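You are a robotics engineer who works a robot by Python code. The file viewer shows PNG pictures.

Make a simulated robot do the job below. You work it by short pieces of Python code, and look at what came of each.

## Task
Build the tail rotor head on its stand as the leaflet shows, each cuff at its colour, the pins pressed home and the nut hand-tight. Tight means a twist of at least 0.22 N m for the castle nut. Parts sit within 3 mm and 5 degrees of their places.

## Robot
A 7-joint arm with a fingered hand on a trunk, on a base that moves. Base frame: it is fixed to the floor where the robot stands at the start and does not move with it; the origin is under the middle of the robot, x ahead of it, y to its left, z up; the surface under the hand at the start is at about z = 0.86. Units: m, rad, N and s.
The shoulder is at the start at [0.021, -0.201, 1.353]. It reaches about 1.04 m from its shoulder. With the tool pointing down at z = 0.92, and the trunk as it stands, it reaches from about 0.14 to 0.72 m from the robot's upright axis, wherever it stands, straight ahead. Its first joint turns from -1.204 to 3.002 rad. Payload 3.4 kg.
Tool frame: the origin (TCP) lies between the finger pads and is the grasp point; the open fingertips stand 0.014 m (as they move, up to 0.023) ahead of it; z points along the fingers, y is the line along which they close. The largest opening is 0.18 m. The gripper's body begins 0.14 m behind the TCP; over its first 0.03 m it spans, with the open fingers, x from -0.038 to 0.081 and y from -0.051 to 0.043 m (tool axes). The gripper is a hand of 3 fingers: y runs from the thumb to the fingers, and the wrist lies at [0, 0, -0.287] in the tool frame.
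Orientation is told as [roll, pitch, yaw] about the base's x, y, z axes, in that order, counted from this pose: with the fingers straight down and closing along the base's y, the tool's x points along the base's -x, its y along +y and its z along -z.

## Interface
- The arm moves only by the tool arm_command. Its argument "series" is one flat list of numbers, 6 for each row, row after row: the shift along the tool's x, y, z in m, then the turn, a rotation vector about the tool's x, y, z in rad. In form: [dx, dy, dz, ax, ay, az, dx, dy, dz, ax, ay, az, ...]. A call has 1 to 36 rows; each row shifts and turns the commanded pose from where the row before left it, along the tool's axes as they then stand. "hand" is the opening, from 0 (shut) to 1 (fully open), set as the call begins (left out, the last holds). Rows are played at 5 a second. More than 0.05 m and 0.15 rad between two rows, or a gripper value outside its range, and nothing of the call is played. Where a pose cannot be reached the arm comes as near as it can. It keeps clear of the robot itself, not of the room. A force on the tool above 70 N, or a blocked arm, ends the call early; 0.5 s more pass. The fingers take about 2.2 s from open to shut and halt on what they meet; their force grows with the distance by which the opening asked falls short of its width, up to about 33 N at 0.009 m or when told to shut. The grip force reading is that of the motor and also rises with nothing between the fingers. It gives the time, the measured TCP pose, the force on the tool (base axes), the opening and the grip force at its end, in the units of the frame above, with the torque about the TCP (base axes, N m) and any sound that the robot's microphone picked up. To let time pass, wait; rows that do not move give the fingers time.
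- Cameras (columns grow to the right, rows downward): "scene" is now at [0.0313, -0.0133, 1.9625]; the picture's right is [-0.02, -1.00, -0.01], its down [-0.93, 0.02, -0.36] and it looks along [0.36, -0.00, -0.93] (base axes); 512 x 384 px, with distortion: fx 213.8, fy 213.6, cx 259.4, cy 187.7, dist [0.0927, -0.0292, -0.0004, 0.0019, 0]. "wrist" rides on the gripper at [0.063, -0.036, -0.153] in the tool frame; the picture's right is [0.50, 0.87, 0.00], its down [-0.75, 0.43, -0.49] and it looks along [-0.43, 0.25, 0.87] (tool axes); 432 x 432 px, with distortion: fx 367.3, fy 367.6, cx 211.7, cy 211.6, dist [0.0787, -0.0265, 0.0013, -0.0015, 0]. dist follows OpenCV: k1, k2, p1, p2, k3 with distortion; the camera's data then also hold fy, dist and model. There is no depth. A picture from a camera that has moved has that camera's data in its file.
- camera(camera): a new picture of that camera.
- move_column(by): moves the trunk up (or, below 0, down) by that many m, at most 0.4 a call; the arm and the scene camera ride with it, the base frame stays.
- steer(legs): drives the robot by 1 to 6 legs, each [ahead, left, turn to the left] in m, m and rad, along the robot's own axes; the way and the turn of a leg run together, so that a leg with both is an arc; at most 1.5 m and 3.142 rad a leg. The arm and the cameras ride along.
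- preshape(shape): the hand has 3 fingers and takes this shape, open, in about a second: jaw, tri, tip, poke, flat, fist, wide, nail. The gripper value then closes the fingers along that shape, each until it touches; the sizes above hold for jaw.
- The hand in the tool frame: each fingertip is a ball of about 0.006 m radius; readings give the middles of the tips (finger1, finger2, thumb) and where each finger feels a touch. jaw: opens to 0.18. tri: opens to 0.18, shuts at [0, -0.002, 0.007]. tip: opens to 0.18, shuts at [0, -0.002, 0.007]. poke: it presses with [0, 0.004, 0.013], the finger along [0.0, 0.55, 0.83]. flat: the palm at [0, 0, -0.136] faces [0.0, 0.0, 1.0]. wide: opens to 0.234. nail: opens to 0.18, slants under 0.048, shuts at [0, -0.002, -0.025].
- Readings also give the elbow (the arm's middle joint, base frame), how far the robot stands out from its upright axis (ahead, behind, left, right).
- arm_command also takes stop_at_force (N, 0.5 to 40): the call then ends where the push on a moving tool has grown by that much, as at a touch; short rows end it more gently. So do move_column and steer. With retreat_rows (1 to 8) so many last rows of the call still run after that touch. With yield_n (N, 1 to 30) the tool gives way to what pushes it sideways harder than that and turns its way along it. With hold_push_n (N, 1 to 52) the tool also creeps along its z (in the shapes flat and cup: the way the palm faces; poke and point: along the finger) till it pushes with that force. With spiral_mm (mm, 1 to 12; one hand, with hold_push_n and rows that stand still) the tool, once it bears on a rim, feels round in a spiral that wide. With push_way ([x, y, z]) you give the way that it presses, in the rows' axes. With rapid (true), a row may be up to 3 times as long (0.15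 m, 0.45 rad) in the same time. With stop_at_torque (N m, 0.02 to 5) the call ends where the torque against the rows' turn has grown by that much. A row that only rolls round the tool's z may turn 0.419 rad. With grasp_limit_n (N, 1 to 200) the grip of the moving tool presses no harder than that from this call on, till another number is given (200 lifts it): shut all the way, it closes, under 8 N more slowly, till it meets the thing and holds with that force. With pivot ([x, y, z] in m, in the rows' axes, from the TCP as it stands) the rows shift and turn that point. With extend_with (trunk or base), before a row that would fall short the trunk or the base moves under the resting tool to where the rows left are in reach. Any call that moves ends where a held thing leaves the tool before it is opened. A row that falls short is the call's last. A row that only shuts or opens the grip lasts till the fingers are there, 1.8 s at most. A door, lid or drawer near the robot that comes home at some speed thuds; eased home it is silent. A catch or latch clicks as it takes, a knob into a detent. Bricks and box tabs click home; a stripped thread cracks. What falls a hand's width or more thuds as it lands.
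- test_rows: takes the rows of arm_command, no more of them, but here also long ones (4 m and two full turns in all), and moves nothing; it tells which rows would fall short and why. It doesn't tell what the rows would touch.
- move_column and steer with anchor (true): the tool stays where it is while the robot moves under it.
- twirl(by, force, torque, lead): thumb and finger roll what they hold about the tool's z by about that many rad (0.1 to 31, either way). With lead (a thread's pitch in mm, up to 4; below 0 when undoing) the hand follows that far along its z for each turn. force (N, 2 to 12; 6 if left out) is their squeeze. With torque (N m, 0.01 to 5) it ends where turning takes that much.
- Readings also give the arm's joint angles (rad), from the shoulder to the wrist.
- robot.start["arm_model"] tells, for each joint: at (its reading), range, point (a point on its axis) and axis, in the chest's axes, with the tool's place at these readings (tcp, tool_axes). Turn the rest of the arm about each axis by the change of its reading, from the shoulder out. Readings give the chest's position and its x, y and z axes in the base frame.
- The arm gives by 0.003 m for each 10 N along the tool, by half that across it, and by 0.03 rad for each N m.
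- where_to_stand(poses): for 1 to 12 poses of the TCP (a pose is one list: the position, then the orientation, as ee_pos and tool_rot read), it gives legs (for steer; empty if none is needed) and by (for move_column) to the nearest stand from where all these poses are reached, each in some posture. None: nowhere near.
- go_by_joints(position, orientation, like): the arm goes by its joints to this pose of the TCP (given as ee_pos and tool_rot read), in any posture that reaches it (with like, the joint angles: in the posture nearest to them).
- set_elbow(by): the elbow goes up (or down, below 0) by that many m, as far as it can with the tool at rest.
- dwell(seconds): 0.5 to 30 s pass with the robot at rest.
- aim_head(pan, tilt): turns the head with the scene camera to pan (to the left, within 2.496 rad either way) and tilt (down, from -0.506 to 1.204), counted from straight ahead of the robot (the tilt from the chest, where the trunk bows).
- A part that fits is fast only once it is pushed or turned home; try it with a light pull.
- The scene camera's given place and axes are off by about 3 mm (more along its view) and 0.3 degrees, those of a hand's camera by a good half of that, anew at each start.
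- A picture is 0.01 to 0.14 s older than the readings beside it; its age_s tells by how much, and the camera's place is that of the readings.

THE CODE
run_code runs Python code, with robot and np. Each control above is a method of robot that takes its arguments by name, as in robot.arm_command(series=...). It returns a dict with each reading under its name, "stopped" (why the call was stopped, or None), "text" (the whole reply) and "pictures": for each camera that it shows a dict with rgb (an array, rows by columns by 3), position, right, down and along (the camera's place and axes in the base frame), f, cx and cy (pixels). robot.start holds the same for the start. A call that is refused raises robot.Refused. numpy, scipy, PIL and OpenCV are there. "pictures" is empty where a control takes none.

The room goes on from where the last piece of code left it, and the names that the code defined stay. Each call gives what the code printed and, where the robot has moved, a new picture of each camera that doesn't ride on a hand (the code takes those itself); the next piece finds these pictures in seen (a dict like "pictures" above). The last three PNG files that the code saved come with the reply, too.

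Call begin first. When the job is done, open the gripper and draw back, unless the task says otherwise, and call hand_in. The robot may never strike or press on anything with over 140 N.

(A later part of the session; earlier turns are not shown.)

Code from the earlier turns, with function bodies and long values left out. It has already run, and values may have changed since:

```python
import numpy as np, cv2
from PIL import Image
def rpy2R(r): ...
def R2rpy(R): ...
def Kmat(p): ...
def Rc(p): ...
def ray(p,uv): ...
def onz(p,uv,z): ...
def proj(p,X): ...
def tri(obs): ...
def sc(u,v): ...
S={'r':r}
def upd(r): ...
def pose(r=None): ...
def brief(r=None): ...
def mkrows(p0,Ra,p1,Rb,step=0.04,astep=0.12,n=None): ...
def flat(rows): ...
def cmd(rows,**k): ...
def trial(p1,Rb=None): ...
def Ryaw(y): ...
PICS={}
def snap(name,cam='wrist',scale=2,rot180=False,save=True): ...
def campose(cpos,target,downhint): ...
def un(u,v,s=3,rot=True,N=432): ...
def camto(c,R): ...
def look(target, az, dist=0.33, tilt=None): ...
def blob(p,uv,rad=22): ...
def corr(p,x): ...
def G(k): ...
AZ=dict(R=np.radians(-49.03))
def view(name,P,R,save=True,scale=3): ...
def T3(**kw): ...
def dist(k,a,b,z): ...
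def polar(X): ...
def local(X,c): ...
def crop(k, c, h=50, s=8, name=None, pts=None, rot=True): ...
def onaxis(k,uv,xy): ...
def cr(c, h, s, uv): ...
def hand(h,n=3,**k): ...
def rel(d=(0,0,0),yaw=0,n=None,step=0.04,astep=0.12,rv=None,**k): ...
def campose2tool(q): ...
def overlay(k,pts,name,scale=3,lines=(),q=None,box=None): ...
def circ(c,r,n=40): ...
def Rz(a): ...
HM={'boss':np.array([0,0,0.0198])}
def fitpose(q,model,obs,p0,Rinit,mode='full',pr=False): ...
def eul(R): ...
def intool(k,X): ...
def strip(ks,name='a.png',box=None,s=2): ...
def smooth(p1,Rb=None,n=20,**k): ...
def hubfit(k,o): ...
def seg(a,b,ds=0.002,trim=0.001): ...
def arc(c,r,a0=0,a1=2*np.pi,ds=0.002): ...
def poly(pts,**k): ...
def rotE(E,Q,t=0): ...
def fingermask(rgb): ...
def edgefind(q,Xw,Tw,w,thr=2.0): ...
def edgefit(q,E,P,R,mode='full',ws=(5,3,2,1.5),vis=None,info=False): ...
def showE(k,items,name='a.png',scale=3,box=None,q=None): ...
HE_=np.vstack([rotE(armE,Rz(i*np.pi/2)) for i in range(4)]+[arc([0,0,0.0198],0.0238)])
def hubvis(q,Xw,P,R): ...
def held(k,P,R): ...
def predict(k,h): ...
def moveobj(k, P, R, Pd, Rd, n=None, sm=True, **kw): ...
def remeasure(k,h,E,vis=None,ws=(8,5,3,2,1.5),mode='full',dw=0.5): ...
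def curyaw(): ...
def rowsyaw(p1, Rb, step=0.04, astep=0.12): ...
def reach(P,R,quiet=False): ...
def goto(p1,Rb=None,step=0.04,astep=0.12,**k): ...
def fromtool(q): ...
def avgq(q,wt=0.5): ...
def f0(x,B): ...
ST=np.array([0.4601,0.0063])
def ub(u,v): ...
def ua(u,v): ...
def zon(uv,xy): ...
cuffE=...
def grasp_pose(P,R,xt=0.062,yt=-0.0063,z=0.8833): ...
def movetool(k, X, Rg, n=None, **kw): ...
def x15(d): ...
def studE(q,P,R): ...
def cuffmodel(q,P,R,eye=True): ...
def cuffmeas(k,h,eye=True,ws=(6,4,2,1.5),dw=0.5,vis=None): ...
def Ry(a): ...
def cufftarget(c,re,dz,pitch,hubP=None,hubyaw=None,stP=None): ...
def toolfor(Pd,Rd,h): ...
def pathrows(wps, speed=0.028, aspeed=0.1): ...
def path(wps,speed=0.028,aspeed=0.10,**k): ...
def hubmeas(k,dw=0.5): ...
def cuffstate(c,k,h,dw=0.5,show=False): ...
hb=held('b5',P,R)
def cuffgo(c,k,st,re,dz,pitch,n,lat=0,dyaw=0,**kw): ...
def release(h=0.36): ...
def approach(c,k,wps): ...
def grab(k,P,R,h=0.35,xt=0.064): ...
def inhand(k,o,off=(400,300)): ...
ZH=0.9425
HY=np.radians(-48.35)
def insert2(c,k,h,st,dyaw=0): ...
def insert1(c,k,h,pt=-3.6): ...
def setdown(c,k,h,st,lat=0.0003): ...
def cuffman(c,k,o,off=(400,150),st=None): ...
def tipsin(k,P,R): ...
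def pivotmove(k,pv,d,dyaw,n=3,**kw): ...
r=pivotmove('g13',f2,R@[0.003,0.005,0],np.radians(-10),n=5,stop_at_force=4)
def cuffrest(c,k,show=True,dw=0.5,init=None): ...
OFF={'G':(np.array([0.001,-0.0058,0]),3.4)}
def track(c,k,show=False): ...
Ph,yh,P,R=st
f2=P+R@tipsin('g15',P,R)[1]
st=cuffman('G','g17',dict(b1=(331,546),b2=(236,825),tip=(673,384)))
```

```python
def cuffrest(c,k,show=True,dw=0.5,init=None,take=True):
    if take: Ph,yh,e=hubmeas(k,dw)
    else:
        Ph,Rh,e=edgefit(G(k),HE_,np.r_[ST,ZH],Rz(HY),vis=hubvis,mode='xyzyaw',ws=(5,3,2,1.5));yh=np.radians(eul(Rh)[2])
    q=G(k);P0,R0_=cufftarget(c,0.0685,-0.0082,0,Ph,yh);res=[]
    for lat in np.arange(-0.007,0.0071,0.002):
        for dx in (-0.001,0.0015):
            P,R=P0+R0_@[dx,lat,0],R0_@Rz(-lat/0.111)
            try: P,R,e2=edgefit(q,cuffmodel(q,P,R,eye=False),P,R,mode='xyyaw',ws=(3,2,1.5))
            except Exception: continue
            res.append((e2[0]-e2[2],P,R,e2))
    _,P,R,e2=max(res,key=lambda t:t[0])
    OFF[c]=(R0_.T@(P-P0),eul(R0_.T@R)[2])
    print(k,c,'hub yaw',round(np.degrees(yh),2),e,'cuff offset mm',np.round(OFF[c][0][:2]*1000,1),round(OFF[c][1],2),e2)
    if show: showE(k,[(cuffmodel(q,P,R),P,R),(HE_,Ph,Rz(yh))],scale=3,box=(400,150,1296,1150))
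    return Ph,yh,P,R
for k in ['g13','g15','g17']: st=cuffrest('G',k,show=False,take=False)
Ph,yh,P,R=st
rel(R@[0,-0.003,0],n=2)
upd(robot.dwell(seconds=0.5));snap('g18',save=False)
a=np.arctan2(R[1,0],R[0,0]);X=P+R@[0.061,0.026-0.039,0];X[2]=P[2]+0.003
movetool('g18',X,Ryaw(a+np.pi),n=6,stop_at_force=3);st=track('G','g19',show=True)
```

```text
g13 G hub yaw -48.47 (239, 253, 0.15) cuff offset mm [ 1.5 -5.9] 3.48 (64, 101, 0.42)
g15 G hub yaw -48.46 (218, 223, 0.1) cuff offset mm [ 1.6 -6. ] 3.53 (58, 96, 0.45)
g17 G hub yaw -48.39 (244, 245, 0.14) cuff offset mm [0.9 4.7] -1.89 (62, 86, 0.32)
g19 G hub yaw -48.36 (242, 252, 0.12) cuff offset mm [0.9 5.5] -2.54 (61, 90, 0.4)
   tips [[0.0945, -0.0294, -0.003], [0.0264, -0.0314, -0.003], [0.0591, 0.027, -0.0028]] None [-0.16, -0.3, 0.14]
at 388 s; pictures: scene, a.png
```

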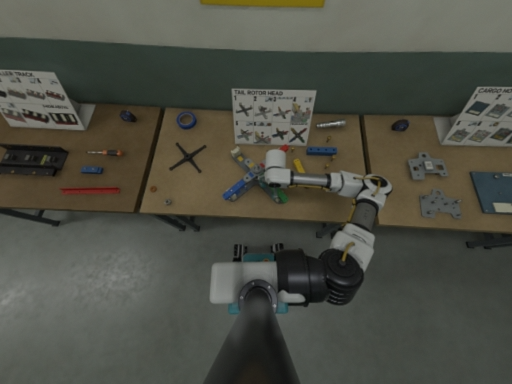

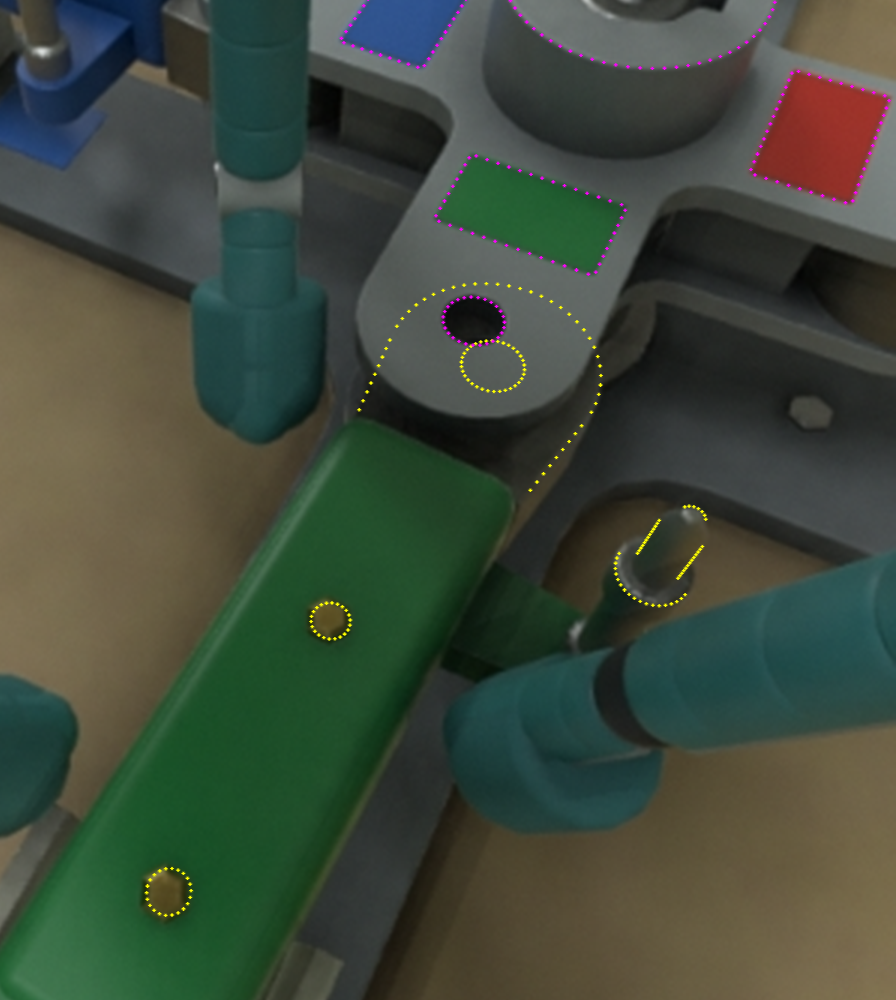

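```python
Ph,yh,P,R=st
rel(R@[0.0005,-0.004,-0.001],n=3);st=track('G','g20')
for i in range(12):
    lat=OFF['G'][0][1]
    if lat<0.0009: break
    d=min(0.001,lat*0.3);rel(R@[0,-d,0],n=2);st=track('G','g20',show=True)
```

```text
g20 G hub yaw -48.28 (246, 253, 0.12) cuff offset mm [0.7 5.6] -2.73 (52, 73, 0.34)
   tips [[0.0962, -0.0337, -0.0031], [0.0281, -0.0358, -0.0032], [0.0605, 0.0227, -0.0029]] None [-0.11, 0.17, -0.09]
g20 G hub yaw -48.29 (242, 251, 0.13) cuff offset mm [1.  5.4] -2.47 (56, 85, 0.41)
   tips [[0.0957, -0.0338, -0.0031], [0.0276, -0.0357, -0.0031], [0.0603, 0.0227, -0.0028]] None [0.07, 0.06, 0.28]
g20 G hub yaw -48.41 (234, 250, 0.12) cuff offset mm [0.7 5.5] -2.65 (49, 76, 0.35)
   tips [[0.0959, -0.0346, -0.0044], [0.0278, -0.0367, -0.0043], [0.0604, 0.0218, -0.004]] [None, None, [0.0005, -0.0329, 0.0066]] [0.0, -0.13, -0.01]
g20 G hub yaw -48.38 (241, 254, 0.15) cuff offset mm [1.  4.4] -1.98 (53, 83, 0.43)
   tips [[0.0955, -0.0356, -0.003], [0.0274, -0.0369, -0.003], [0.0611, 0.021, -0.0035]] [None, None, [0.0003, -0.0343, 0.007]] [0.75, -0.92, -0.4]
g20 G hub yaw -48.4 (244, 253, 0.17) cuff offset mm [0.8 2.5] -1.14 (54, 86, 0.41)
   tips [[0.095, -0.0362, -0.0032], [0.0269, -0.0365, -0.0032], [0.0614, 0.0209, -0.0036]] [None, None, [-0.0002, -0.0339, 0.0067]] [0.78, -0.95, 0.17]
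g20 G hub yaw -48.35 (236, 247, 0.13) cuff offset mm [ 1.2 -0.1] 0.21 (57, 90, 0.48)
   tips [[0.0944, -0.0362, -0.003], [0.0263, -0.035, -0.0031], [0.0625, 0.0212, -0.0044]] [None, None, [-0.0004, -0.0334, 0.0081]] [0.9, -0.31, 0.7]
at 395 s; pictures: scene, a.png
```

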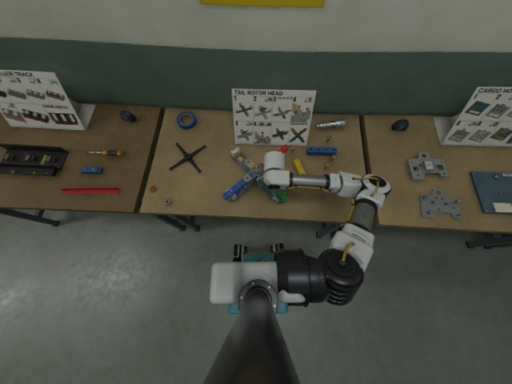

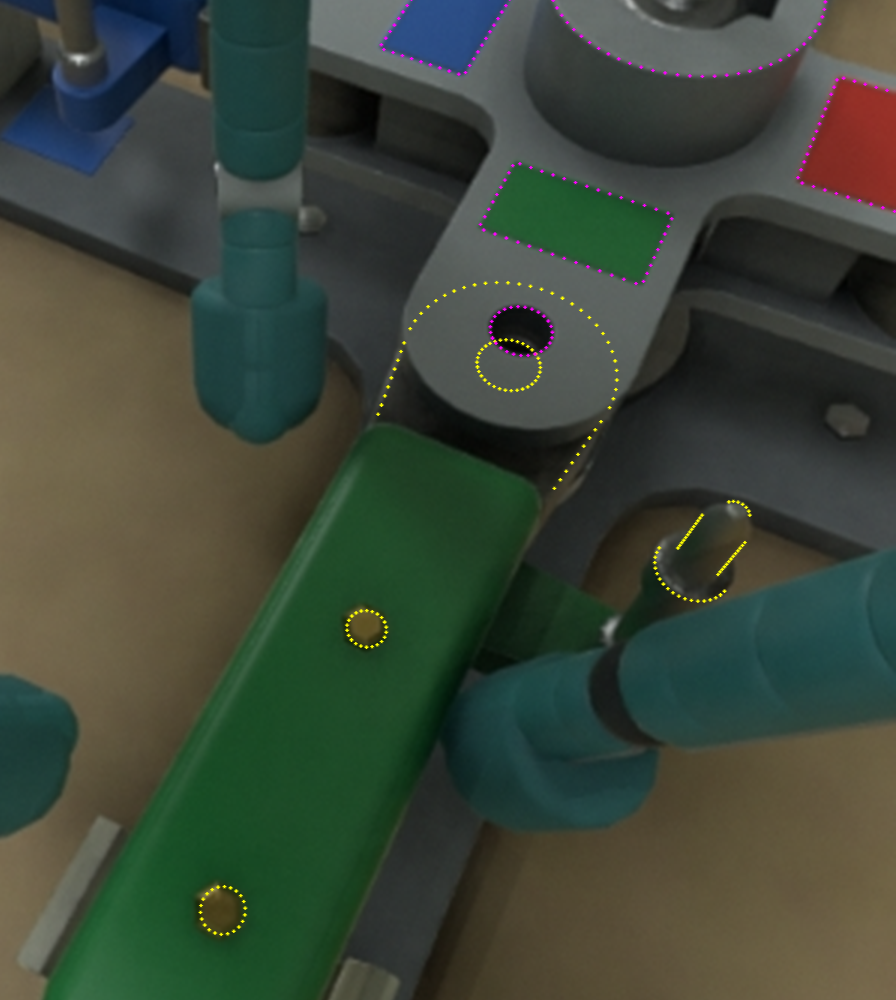

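```python
rel(R@[0.001,0.004,0],n=2);rel([0,0,0.04],n=4,stop_at_force=3);brief()
ok=path([([0.37,-0.10,1.06],Ryaw(0.6)),([0.40,-0.22,1.06],Ryaw(-0.8))],aspeed=0.13)
r=upd(robot.steer(legs=[[0.07,0,0]]));brief();print(r['robot x, y, heading'])
PR=approach('Y','y',[([0.465,-0.24,1.06],Ryaw(-2.0))])
```

```text
t 398.1 pos [0.3522, -0.0704, 0.9764] rot [-0.002, 0.006, 0.671] F [-0.7, -0.2, -0.1] T [0.02, -0.02, 0.02] w 0.0656 gf 0.1 stop None
t 403.7 pos [0.4681, -0.2212, 1.0621] rot [0.0, 0.007, -0.792] F [1.0, -0.6, 0.3] T [0.02, -0.01, 0.0] w 0.0656 gf 0.0 stop None
[-0.0013, 0.0065, -0.002]
[ 0.4018 -0.2674  0.8789] [ 0.      0.     18.9883] (114, 137, 0.3)
t 412.3 pos [0.4669, -0.2526, 0.9352] rot [0.002, 0.0, -2.808] F [1.0, 0.4, -1.0] T [0.01, -0.04, 0.0] w 0.072 gf 0.1 stop None
[ 0.4027 -0.2677  0.8789] [ 0.      0.     19.1398] (118, 141, 0.3) [-0.066  -0.0064  0.056 ]
at 412 s; pictures: scene, a.png
```

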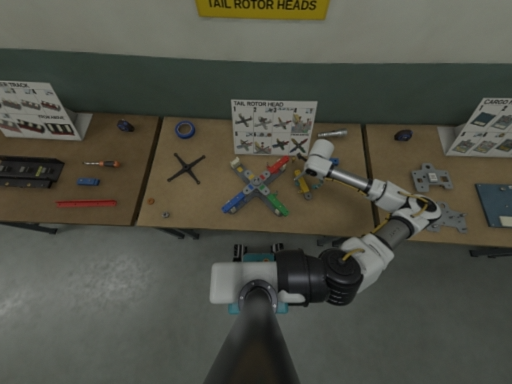

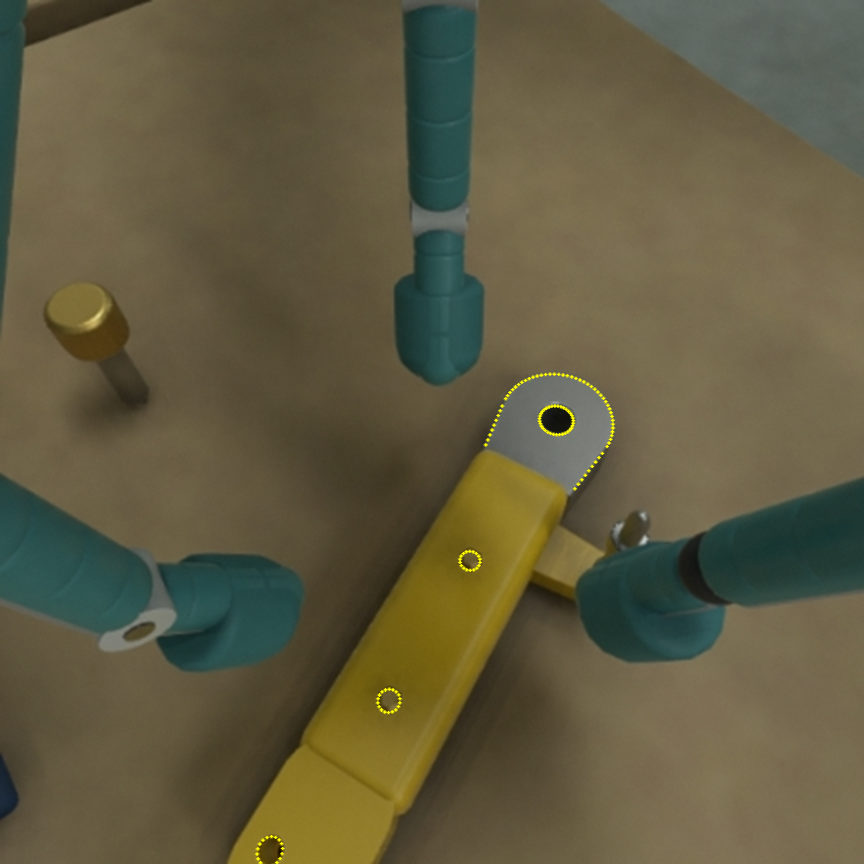

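```python
grab('y',*PR)
```

```text
[ 0.4016 -0.2674  0.8789] [ 0.      0.     19.0861] (110, 139, 0.3)
t 417.3 pos [0.4651, -0.254, 0.8833] rot [-0.001, -0.002, -2.817] F [0.2, -0.2, 0.7] T [0.0, 0.01, 0.0] w 0.0629 gf 0.2 stop None
t 421.0 pos [0.4649, -0.2541, 0.8805] rot [0.009, 0.001, -2.816] F [0.4, -0.3, -0.2] T [0.0, 0.03, 0.0] w 0.032 gf 32.9 stop None
[[0.0104, 0.0088, 0.0029], [0.0041, 0.0089, 0.0046], [0.0008, -0.0294, 0.0062]] [None, None, [0.0007, -0.0252, 0.0061]]
t 426.1 pos [0.4644, -0.2552, 0.9091] rot [0.011, 0.001, -2.816] F [0.1, -0.6, -3.9] T [0.0, -0.06, -0.02] w 0.0317 gf 33.0 stop None
[-0.05, -0.19, -3.13] [[0.0104, 0.0088, 0.0029], [0.0041, 0.0089, 0.0046], [0.0008, -0.0294, 0.0062]]
at 426 s; pictures: scene, a.png
```

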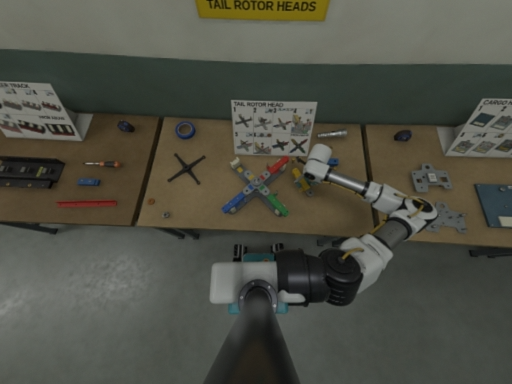

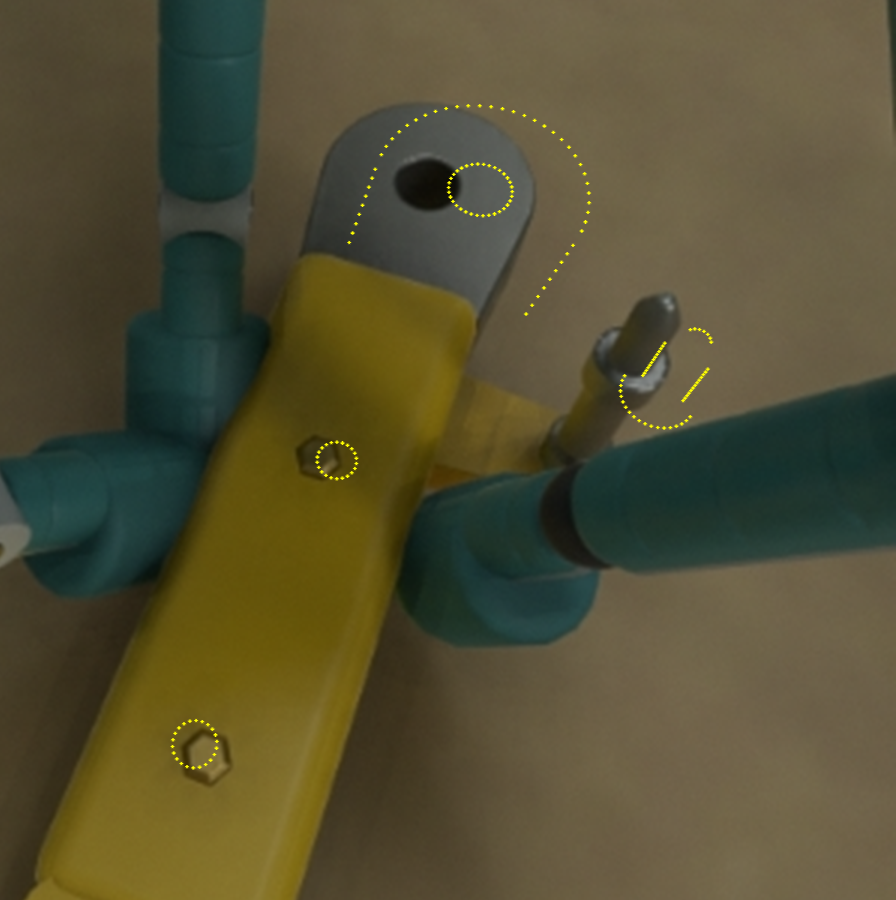

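```python
hy=inhand('y4',dict(eye=(428,183),b1=(320,457),b2=(207,757),tip=(664,301)))
smooth(pose()[0]+[0,0,0.012],n=5);r=upd(robot.dwell(seconds=2));print(r['mean force'],r['fingertips'],r.get('touch'),r['ft_torque'])
snap('y4b',save=False);P,R=predict('y4b',hy);showE('y4b',[(cuffmodel(G('y4b'),P,R),P,R)],box=(400,300,1296,1200))
```

```text
[-0.059  -0.      0.0009] [-179.6126   -0.7863   -9.4286] 0.10489162561823383
[0.11, 0.09, -3.67] [[0.0104, 0.0088, 0.0029], [0.0041, 0.0089, 0.0046], [0.0008, -0.0294, 0.0062]] [None, None, [0.0001, -0.0252, 0.0062]] [-0.05, -0.02, 0.0]
at 430 s; pictures: scene, a.png
```

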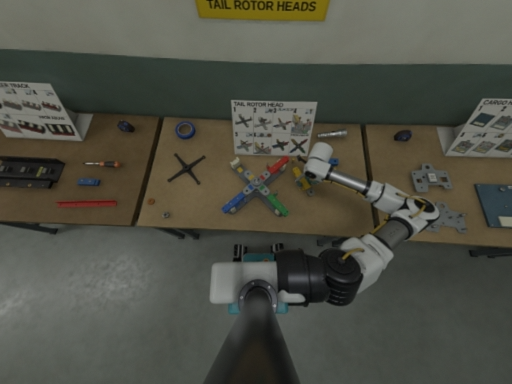

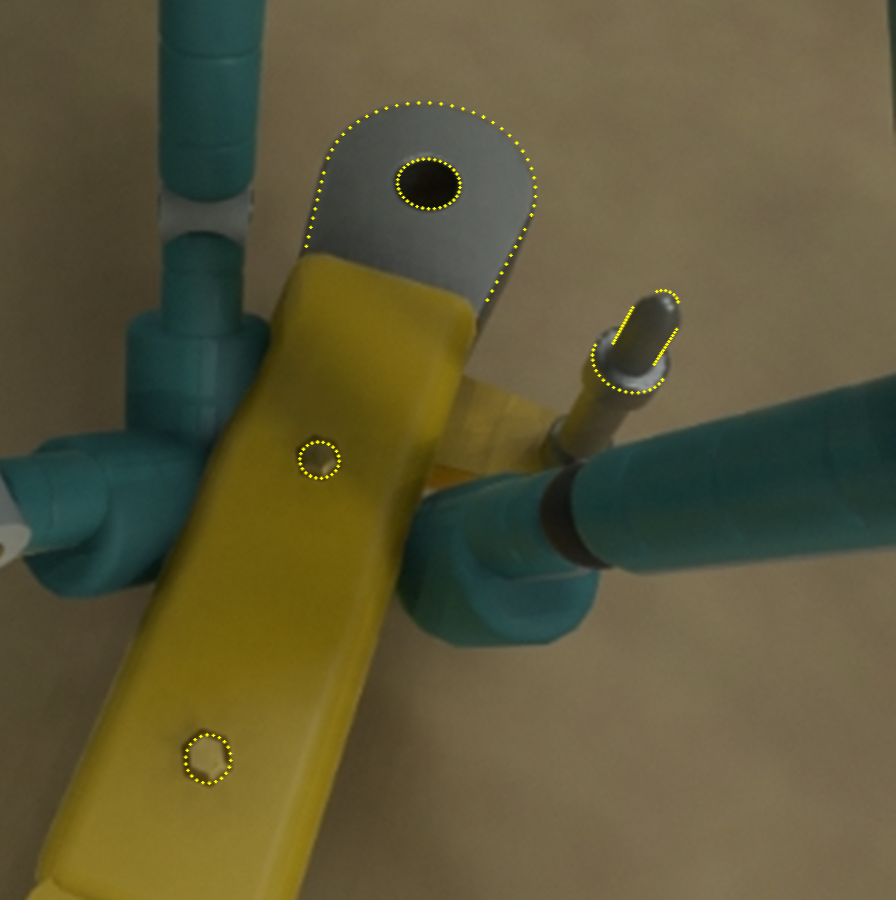

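```python
P,R=predict('y4b',hy)
moveobj('y4b',P,R,np.array([0.4016,-0.2674,0.884]),Rz(np.radians(19)),n=8)
r=rel([0,0,-0.008],n=6,stop_at_force=3.5);r=upd(robot.dwell(seconds=0.5));brief();print(r['mean force'])
if r['mean force'][2]<-1.5: r=rel([0,0,-0.001],n=2);r=upd(robot.dwell(seconds=0.5));print(r['mean force'])
snap('y4c',save=False);P,R=predict('y4c',hy);print(P,eul(R))
hand(0.40,n=5);upd(robot.dwell(seconds=0.5));snap('y1',save=False)
P,R,e=edgefit(G('y1'),cuffE,P,Rz(np.radians(eul(R)[2])),mode='xyyaw',ws=(10,6,3,2,1.5));print(P,eul(R),e);showE('y1',[(cuffE,P,R)],scale=2)
```

```text
t 434.1 pos [0.4574, -0.2555, 0.8813] rot [-0.001, 0.013, -2.97] F [0.2, 0.1, -2.2] T [-0.04, -0.02, 0.01] w 0.0317 gf 33.2 stop None
[0.58, 0.09, -1.69]
[0.17, 0.32, -1.94]
[ 0.4003 -0.2656  0.8787] [ 0.3105  0.0581 19.2844]
[ 0.4008 -0.266   0.8787] [ 0.      0.     19.1348] (89, 118, 0.34)
at 438 s; pictures: scene, a.png
```

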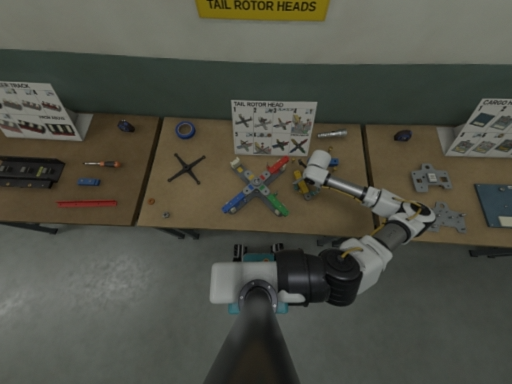

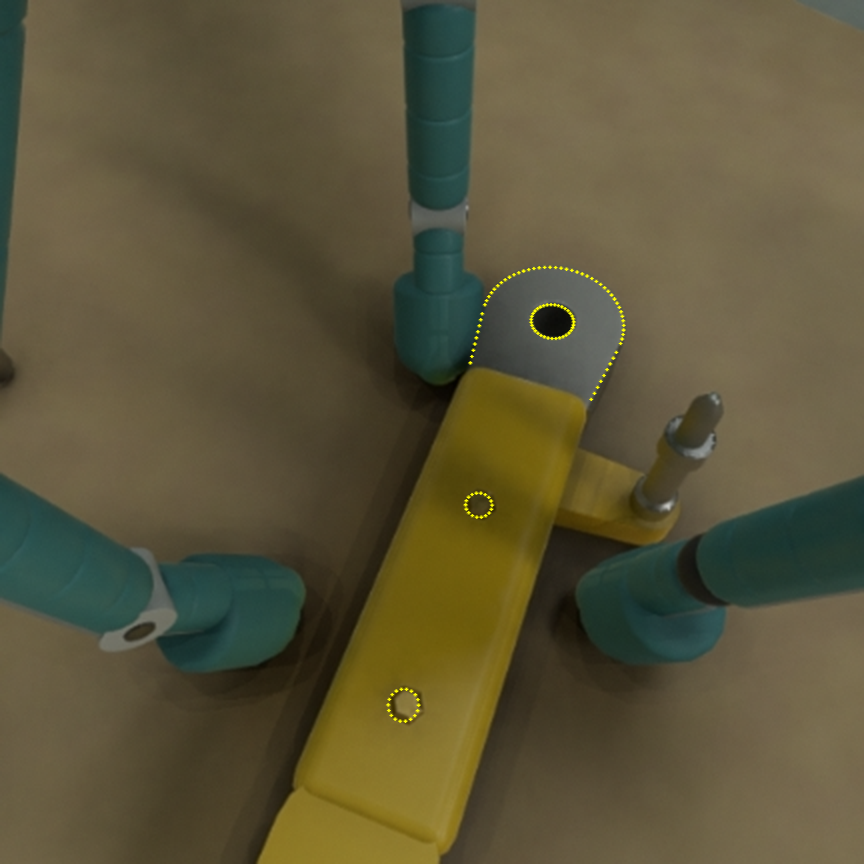

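```python
X,Rg=grasp_pose(P,R,xt=0.064,yt=-0.008,z=P[2]+0.0036)
movetool('y1',X,Rg,n=5,stop_at_force=2.5);brief()
r=hand(0.0,n=10,grasp_limit_n=26);brief();print(r['fingertips'],r.get('touch'))
rel([0,0,0.008],n=6);smooth(pose()[0]+[0,0,0.015],n=6);r=upd(robot.dwell(seconds=2.0));brief();print(r.get('mean force'),r['fingertips'])
snap('y4',save=False);P,R=predict('y4',hb);showE('y4',[(cuffmodel(G('y4'),P,R),P,R)],box=(400,300,1296,1200))
```

```text
t 439.7 pos [0.4641, -0.2527, 0.8812] rot [-0.002, 0.0, -2.815] F [1.0, 0.6, -0.1] T [0.02, -0.01, 0.03] w 0.0721 gf 0.0 stop None
t 444.2 pos [0.4643, -0.2529, 0.8807] rot [-0.001, -0.002, -2.815] F [0.5, 0.6, -0.1] T [-0.09, -0.05, 0.03] w 0.0348 gf 25.7 stop None
[[0.0091, 0.0067, 0.0028], [0.0007, 0.0078, 0.0039], [0.0, -0.0317, 0.0063]] [[0.0074, 0.0043, 0.0046], [0.001, 0.004, 0.0071], [-0.0002, -0.0292, 0.006]]
t 450.2 pos [0.4643, -0.2528, 0.9056] rot [-0.001, -0.002, -2.815] F [-0.2, 0.3, -4.1] T [-0.02, 0.01, -0.01] w 0.0346 gf 25.9 stop None
[-0.08, -0.07, -3.44] [[0.0099, 0.0064, 0.0042], [-0.0003, 0.0066, 0.0048], [-0.0005, -0.0314, 0.0066]]
at 450 s; pictures: scene, a.png
```

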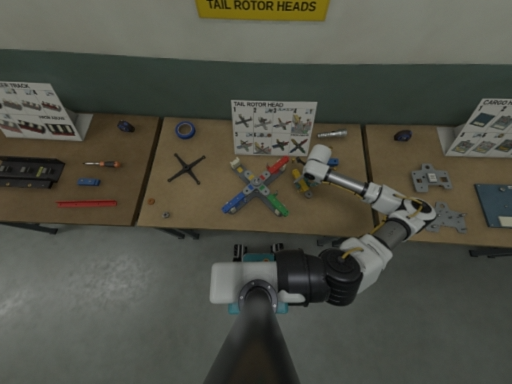

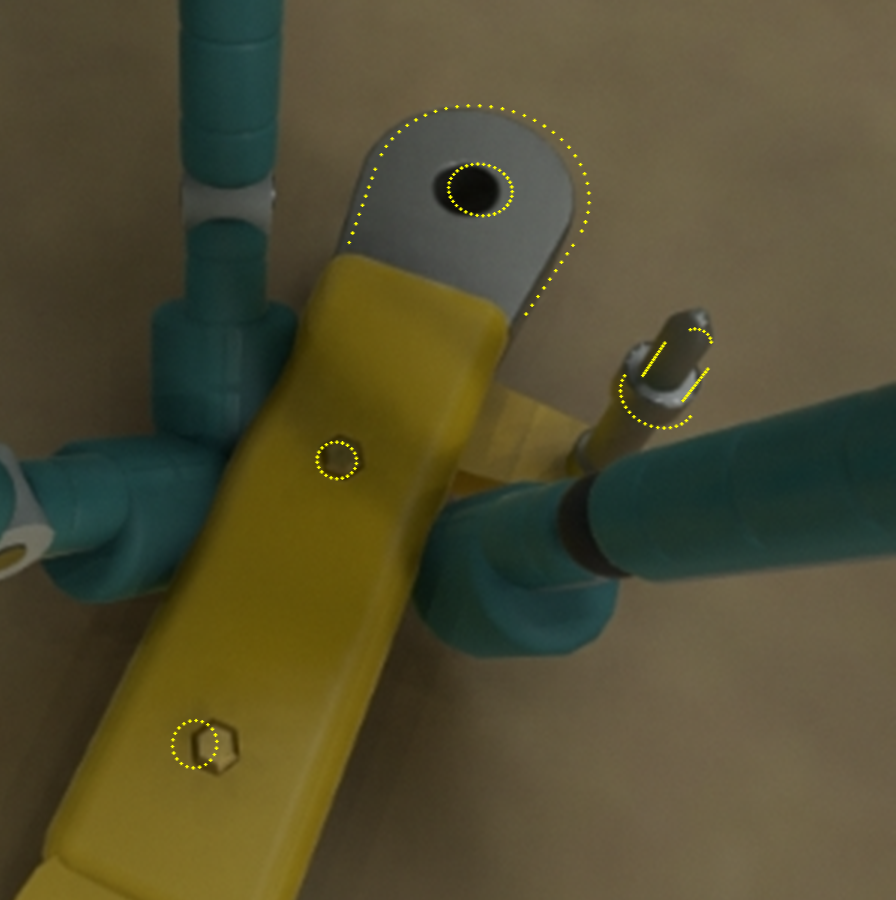

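```python
hy=inhand('y4',dict(eye=(466,188),b1=(341,457),b2=(216,746),tip=(701,318)))
smooth(pose()[0]+[0,0,0.15],n=14)
X,Rt=toolfor(*cufftarget('Y',0.116,0.03,-3),hy);print(X,R2rpy(Rt))
ok=path([([0.50,0.0,1.06],Ryaw(-2.5)),(np.r_[X[:2],1.055],Rt)]) and path([(X,Rt)])
brief();print(S['r']['joint angles'])
if ok: st=cuffstate('Y','y5',hy,show=True)
```

```text
[-0.0614 -0.0062  0.001 ] [179.672   -0.6135  -6.1131] 0.2848827912699347
[0.6014 0.1121 0.9773] [-0.0124  0.0621 -2.5408]
t 459.4 pos [0.6027, 0.1101, 0.9776] rot [-0.012, 0.061, -2.546] F [-0.2, -0.5, -3.5] T [-0.07, 0.0, -0.04] w 0.0346 gf 26.0 stop None
[1.323, 0.138, -1.471, 1.452, 1.281, -1.548, 2.269]
y5 hub [0.4599 0.0056 0.9425] -48.42 (260, 269, 0.14) | re 0.1167 lat -0.0002 dz 0.0302 ang [ 0.05 -3.01 -0.04] F [0.02, -0.13, -3.54]
at 460 s; pictures: scene, a.png
```

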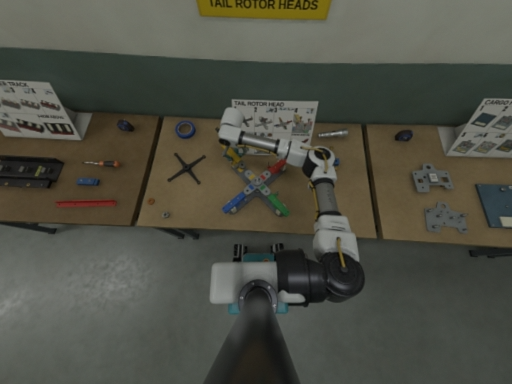

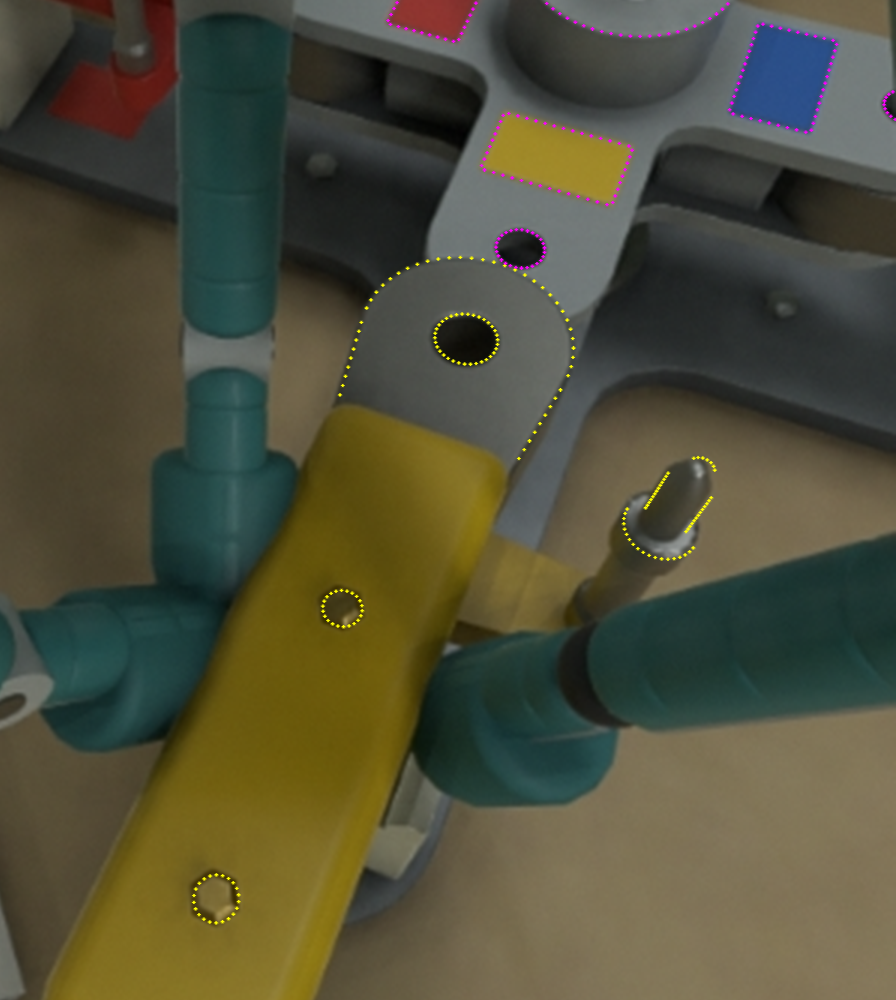

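```python
hy=inhand('y5',dict(eye=(466,338.5),b1=(341,607),b2=(216,897),tip=(700,468)),off=(400,150))
st=insert1('Y','y',hy,pt=-3.4)
```

```text
[-0.0613 -0.0063  0.0011] [179.8678  -0.6573  -6.1333] 0.21706534916409362
y5 hub [0.4599 0.0056 0.9425] -48.42 (258, 267, 0.13) | re 0.1167 lat -0.0002 dz 0.0301 ang [ 0.24 -2.97 -0.02] F [0.02, -0.13, -3.54]
y6 hub [0.4599 0.0067 0.9432] -48.48 (201, 203, 0.11) | re 0.1132 lat 0.0006 dz 0.0048 ang [-0.05 -3.24 -0.  ] F [0.26, 0.02, -3.37]
y7 hub [0.4599 0.006  0.9422] -48.56 (137, 137, 0.14) | re 0.1115 lat -0.0004 dz -0.0063 ang [-0.08 -3.68  0.45] F [-0.13, -0.2, -3.6]
y8 hub [0.4597 0.0065 0.9429] -48.46 (141, 142, 0.14) | re 0.1105 lat 0.0000 dz -0.0066 ang [ 0.   -3.5  -0.09] F [-0.24, 0.56, -3.42]
y9 hub [0.4607 0.0061 0.9435] -48.46 (205, 209, 0.13) | re 0.0934 lat -0.0000 dz -0.0052 ang [-0.13 -2.83 -0.09] F [-0.04, -0.15, -3.75]
at 469 s; pictures: scene, a.png
```

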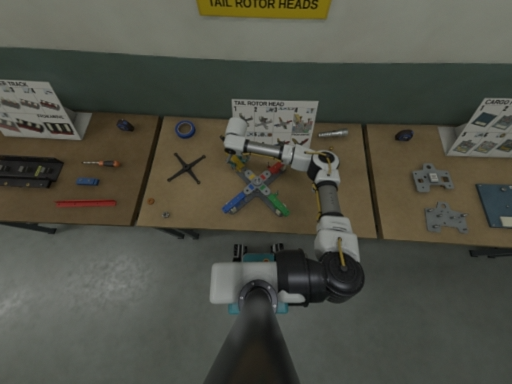

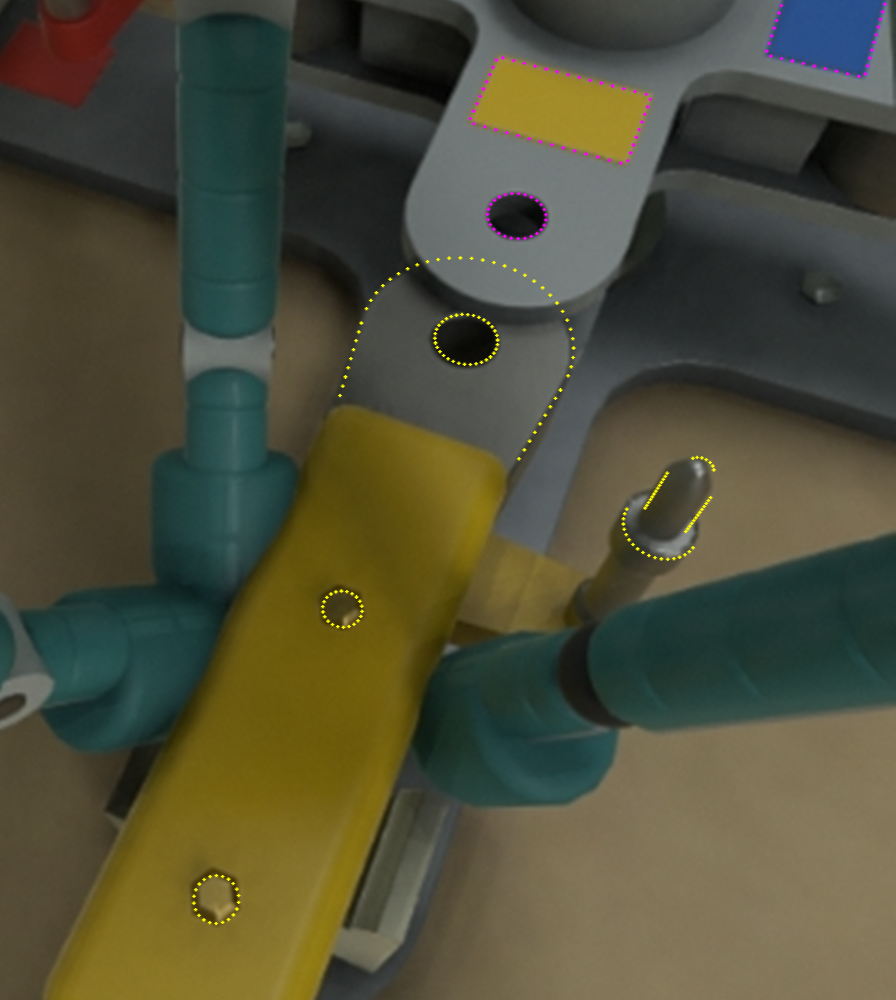

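```python
st=insert2('Y','y',hy,st)
def release(h=0.35): return hand(h,n=5)
if not S['r']['stopped'] and abs(np.linalg.norm((st[2]-st[0])[:2])-0.0685)<0.002:
    st=setdown('Y','y',hy,st,lat=0.0)
```

```text
y10 hub [0.4596 0.0067 0.9428] -48.46 (214, 218, 0.14) | re 0.0862 lat -0.0009 dz -0.0066 ang [ 0.13 -1.24  0.34] F [-0.25, 0.22, -3.13]
y11 hub [0.4621 0.0059 0.9422] -48.39 (220, 226, 0.13) | re 0.0709 lat 0.0003 dz -0.0061 ang [ 0.12 -0.5  -0.17] F [0.06, 0.11, -4.07]
y12 hub [0.4608 0.006  0.9432] -48.48 (215, 227, 0.12) | re 0.0694 lat 0.0008 dz -0.0075 ang [-0.02 -0.57 -0.14] F [0.44, -0.23, -1.5]
y12 hub [0.4607 0.0068 0.943 ] -48.42 (226, 238, 0.14) | re 0.0682 lat 0.0007 dz -0.0071 ang [ 0.02 -0.04  0.2 ] F [2.25, -0.47, 2.45]
t 479.0 pos [0.5656, 0.0806, 0.937] rot [-0.005, 0.01, -2.54] F [0.0, -0.1, 0.0] T [-0.01, 0.0, 0.01] w 0.0628 gf 0.1 stop None
y13 Y hub yaw -48.51 (222, 237, 0.15) cuff offset mm [-0.4  0.2] 0.09 (45, 79, 0.52)
at 480 s; pictures: scene, a.png
```

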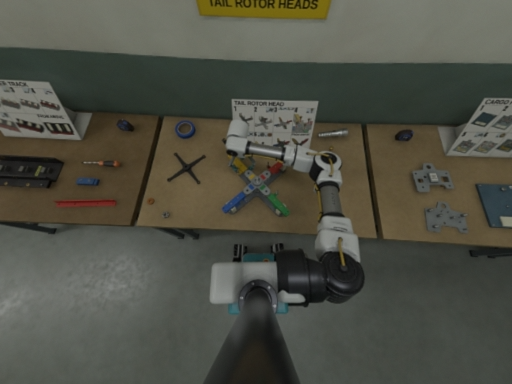

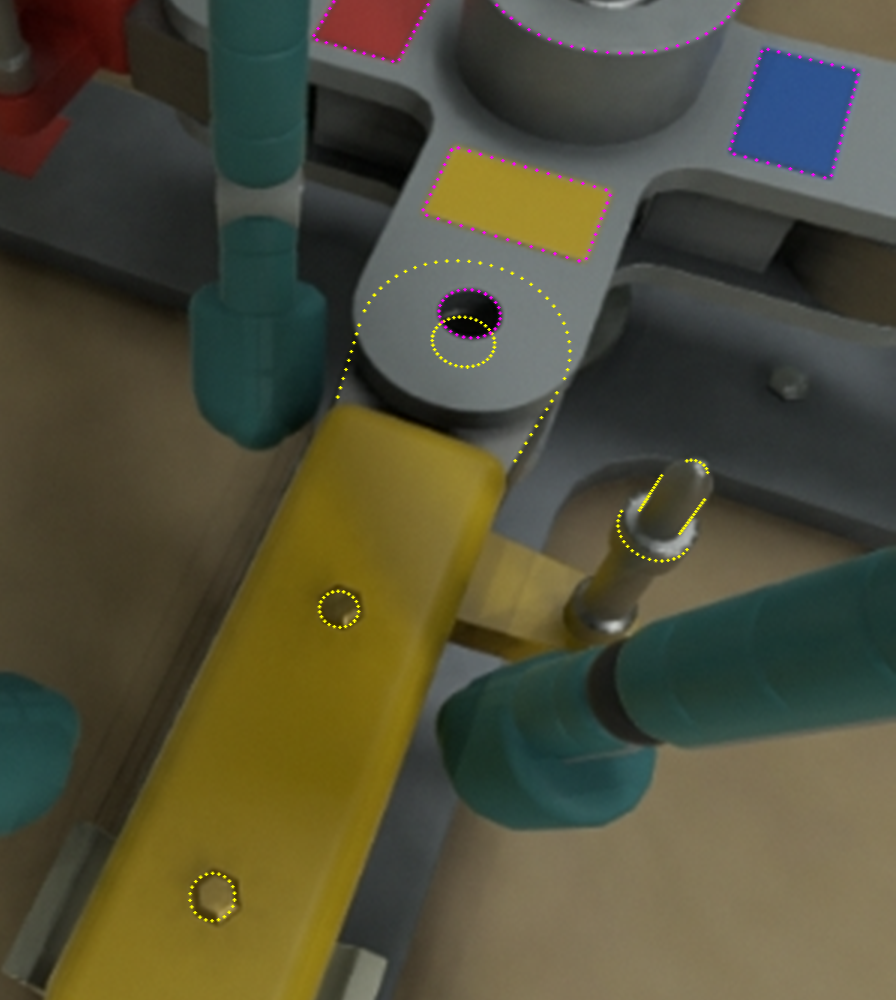

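```python
rel([0,0,0.04],n=4,stop_at_force=3);brief();rel([0,0,0.08],n=3)
HY=np.radians(-48.4);ST=np.array([0.4607,0.0063]);ZH=0.9427
def holexy(c): a=HY+AZ[c]-AZ['R'];return ST+0.0685*np.array([np.cos(a),np.sin(a)])
path([([0.5,0.03,1.08],Ryaw(-1.5))],hand=0.7)
def holeviews(tag,cols='YRGB'):
    tiles=[]
    for c in cols:
        h=holexy(c);cp=np.r_[h,1.225]
        P,R=campose(cp,cp+[np.sin(0.3),0,-np.cos(0.3)],[1,0,0])
        if not path([(P,R)]): continue
        upd(robot.dwell(seconds=0.5));k=tag+c;snap(k,save=False);q=G(k)
        Ph,Rh,e=edgefit(q,HE_,np.r_[ST,ZH],Rz(HY),vis=hubvis,mode='xyzyaw');H0=Ph+Rh@HM[c]
        print(c,P,np.array(q['position'])-H0,eul(Rh)[2],e)
        # rectified patch, plane of the eye's top; up = +x, left = +y
        g=np.linspace(0.010,-0.010,400);XX,YY=np.meshgrid(g,g,indexing='ij')
        U=proj(q,H0+np.c_[XX.ravel(),YY.ravel(),np.full(XX.size,-0.008)]).reshape(400,400,2).astype(np.float32)
        t=cv2.remap(q['rgb'],U[...,0],U[...,1],cv2.INTER_CUBIC);t=(255*(t/255.)**0.55).astype(np.uint8)
        cv2.drawMarker(t,(200,200),(255,0,255),cv2.MARKER_CROSS,15,1);cv2.putText(t,c,(10,30),0,1,(255,255,0),2);tiles.append(t)
    Image.fromarray(np.hstack(tiles)).save('a.png')
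holeviews('hv')
Image.fromarray(PICS['hvG']['rgb']).rotate(180).resize((1296,1296),Image.LANCZOS).save('b.png')
```

```text
t 481.6 pos [0.5658, 0.0788, 0.9734] rot [0.001, 0.003, -2.54] F [-0.3, 0.2, 0.7] T [-0.01, 0.03, 0.0] w 0.0628 gf 0.0 stop None
Y [0.5482 0.0533 1.0586] [-0.0012  0.0046  0.2847] -48.39457762747262 (152, 161, 0.1)
R [ 0.5424 -0.0434  1.0586] [0.0015 0.0018 0.2818] -48.52583337383259 (176, 176, 0.13)
G [ 0.4457 -0.0376  1.0586] [-0.0002  0.0001  0.2826] -48.42599618450776 (323, 326, 0.12)
B [0.4515 0.0591 1.0586] [-0.0023  0.0027  0.2843] -48.363402335390596 (325, 329, 0.13)
at 497 s; pictures: scene, a.png, b.png
```

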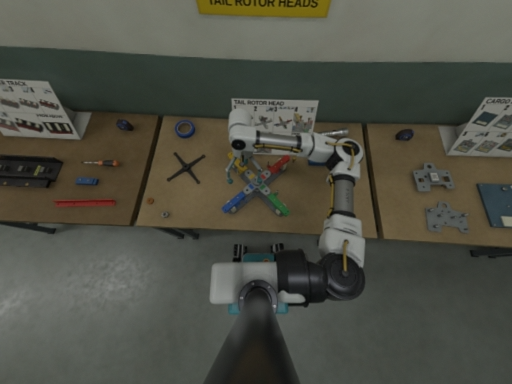

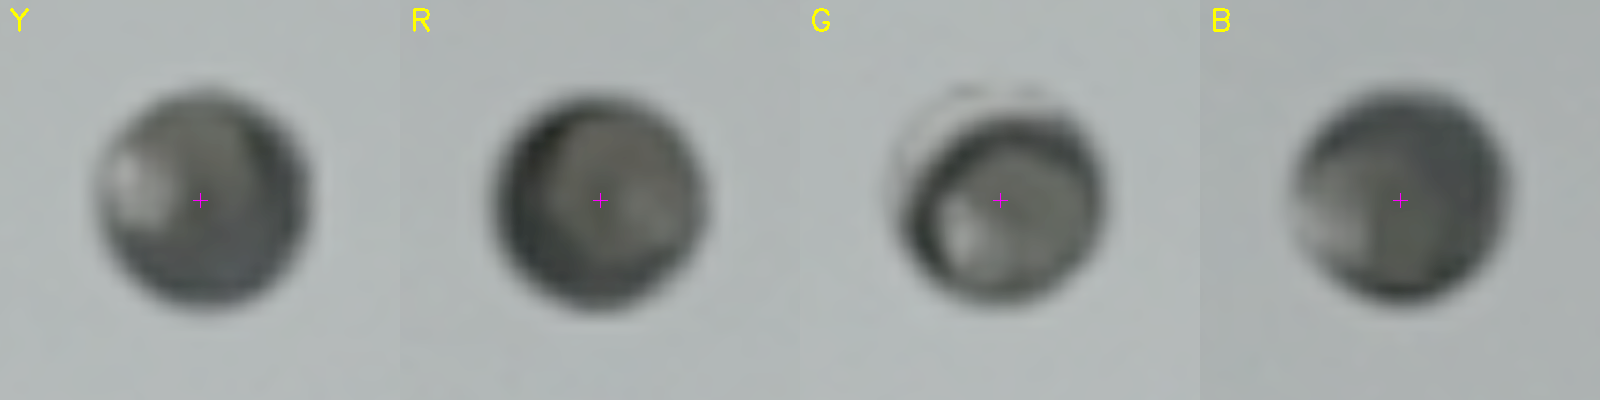

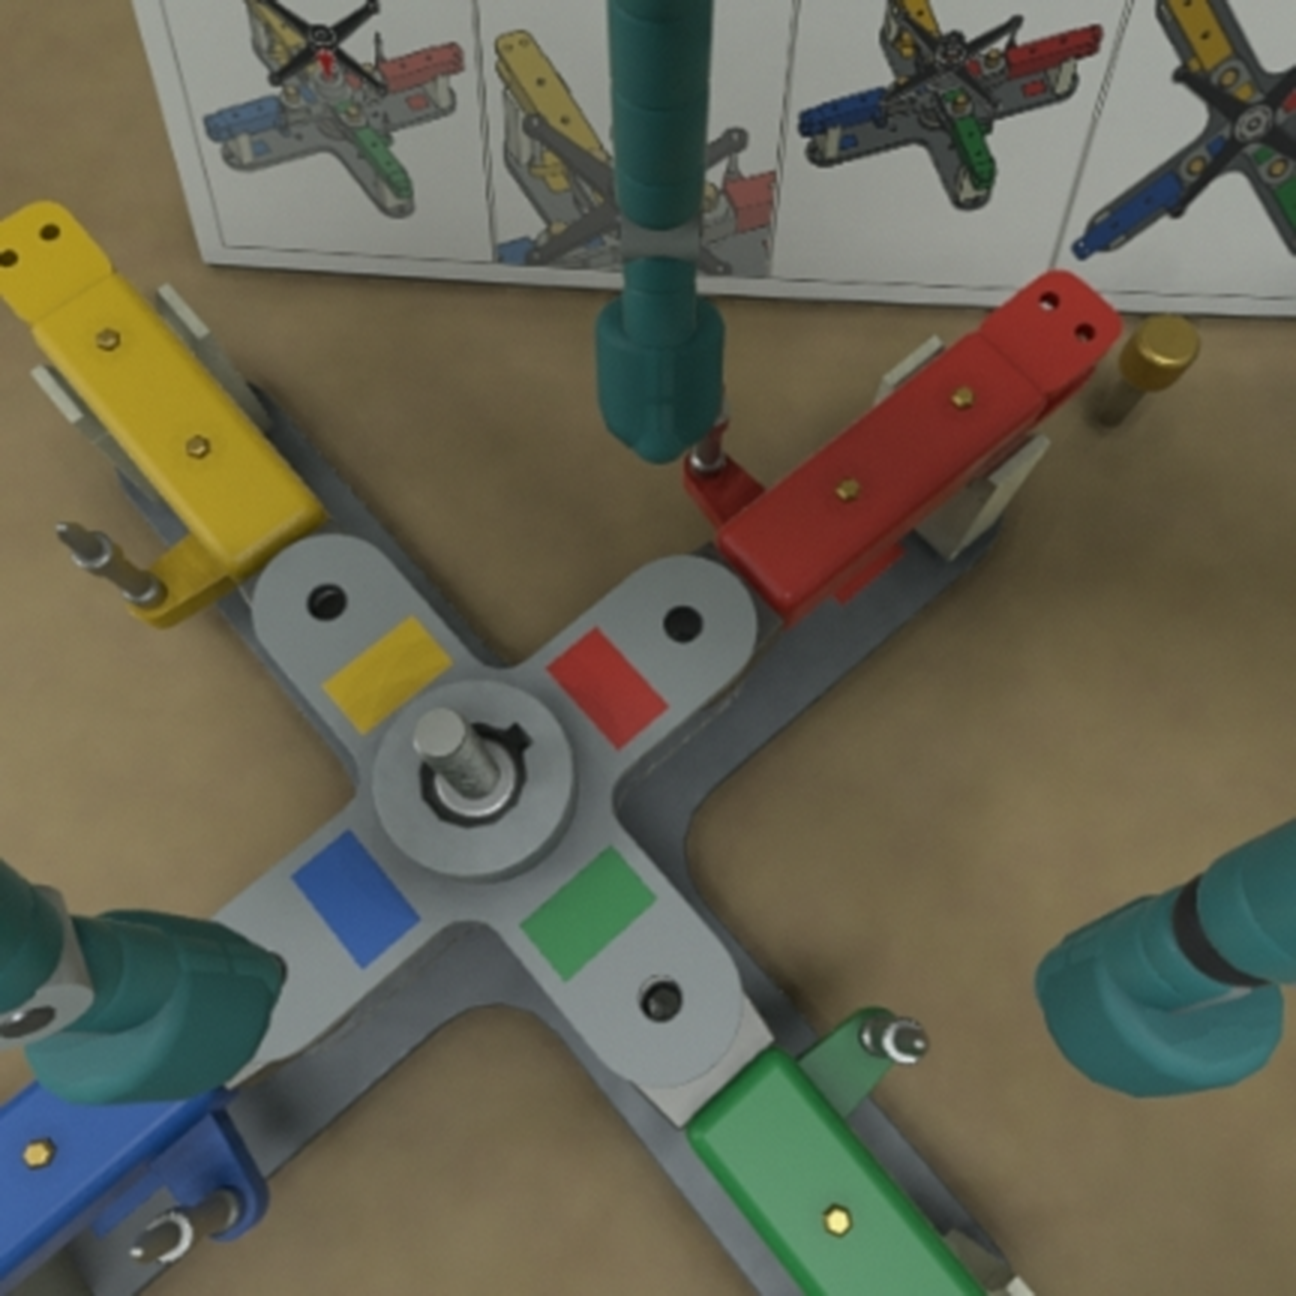

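```python
path([([0.42,-0.08,1.07],Ryaw(-0.5))],hand=0.5)
r=upd(robot.steer(legs=[[-0.10,0,0]]));print(r['robot x, y, heading'])
P0,R0_=cufftarget('G',0.0703,-0.0082,0);a=np.arctan2(R0_[1,0],R0_[0,0]);print(np.degrees(a))
X=P0+R0_@[0.159+0.005+0.006-0.051,0,0];X[2]=ZH-0.0082+0.003+0.007
ok=path([(np.r_[X[:2],1.03],Ryaw(a+np.pi/2)),(X+[0,0,0.035],Ryaw(a+np.pi/2))])
upd(robot.dwell(seconds=0.5));snap('g21',save=False);q=G('g21');brief()
P,R,e=edgefit(q,cuffmodel(q,P0,R0_,False),P0,R0_,mode='xyyaw');print(R0_.T@(P-P0),eul(R0_.T@R),e,tipsin('g21',P,R));showE('g21',[(cuffmodel(q,P,R),P,R)],scale=2)
```

```text
[-0.1028, 0.0067, -0.002]
-139.41701230078183
t 504.7 pos [0.3187, -0.1184, 0.9808] rot [0.001, 0.001, -0.864] F [-0.5, -0.9, -0.3] T [0.01, -0.01, 0.01] w 0.0905 gf 0.2 stop None
[-0.0025  0.0005  0.    ] [ 0.      0.     -0.0906] (65, 120, 0.5) [[ 0.0939 -0.0451  0.0408]
 [ 0.0938  0.0435  0.039 ]
 [ 0.1725 -0.0013  0.0402]]
at 505 s; pictures: scene, a.png
```

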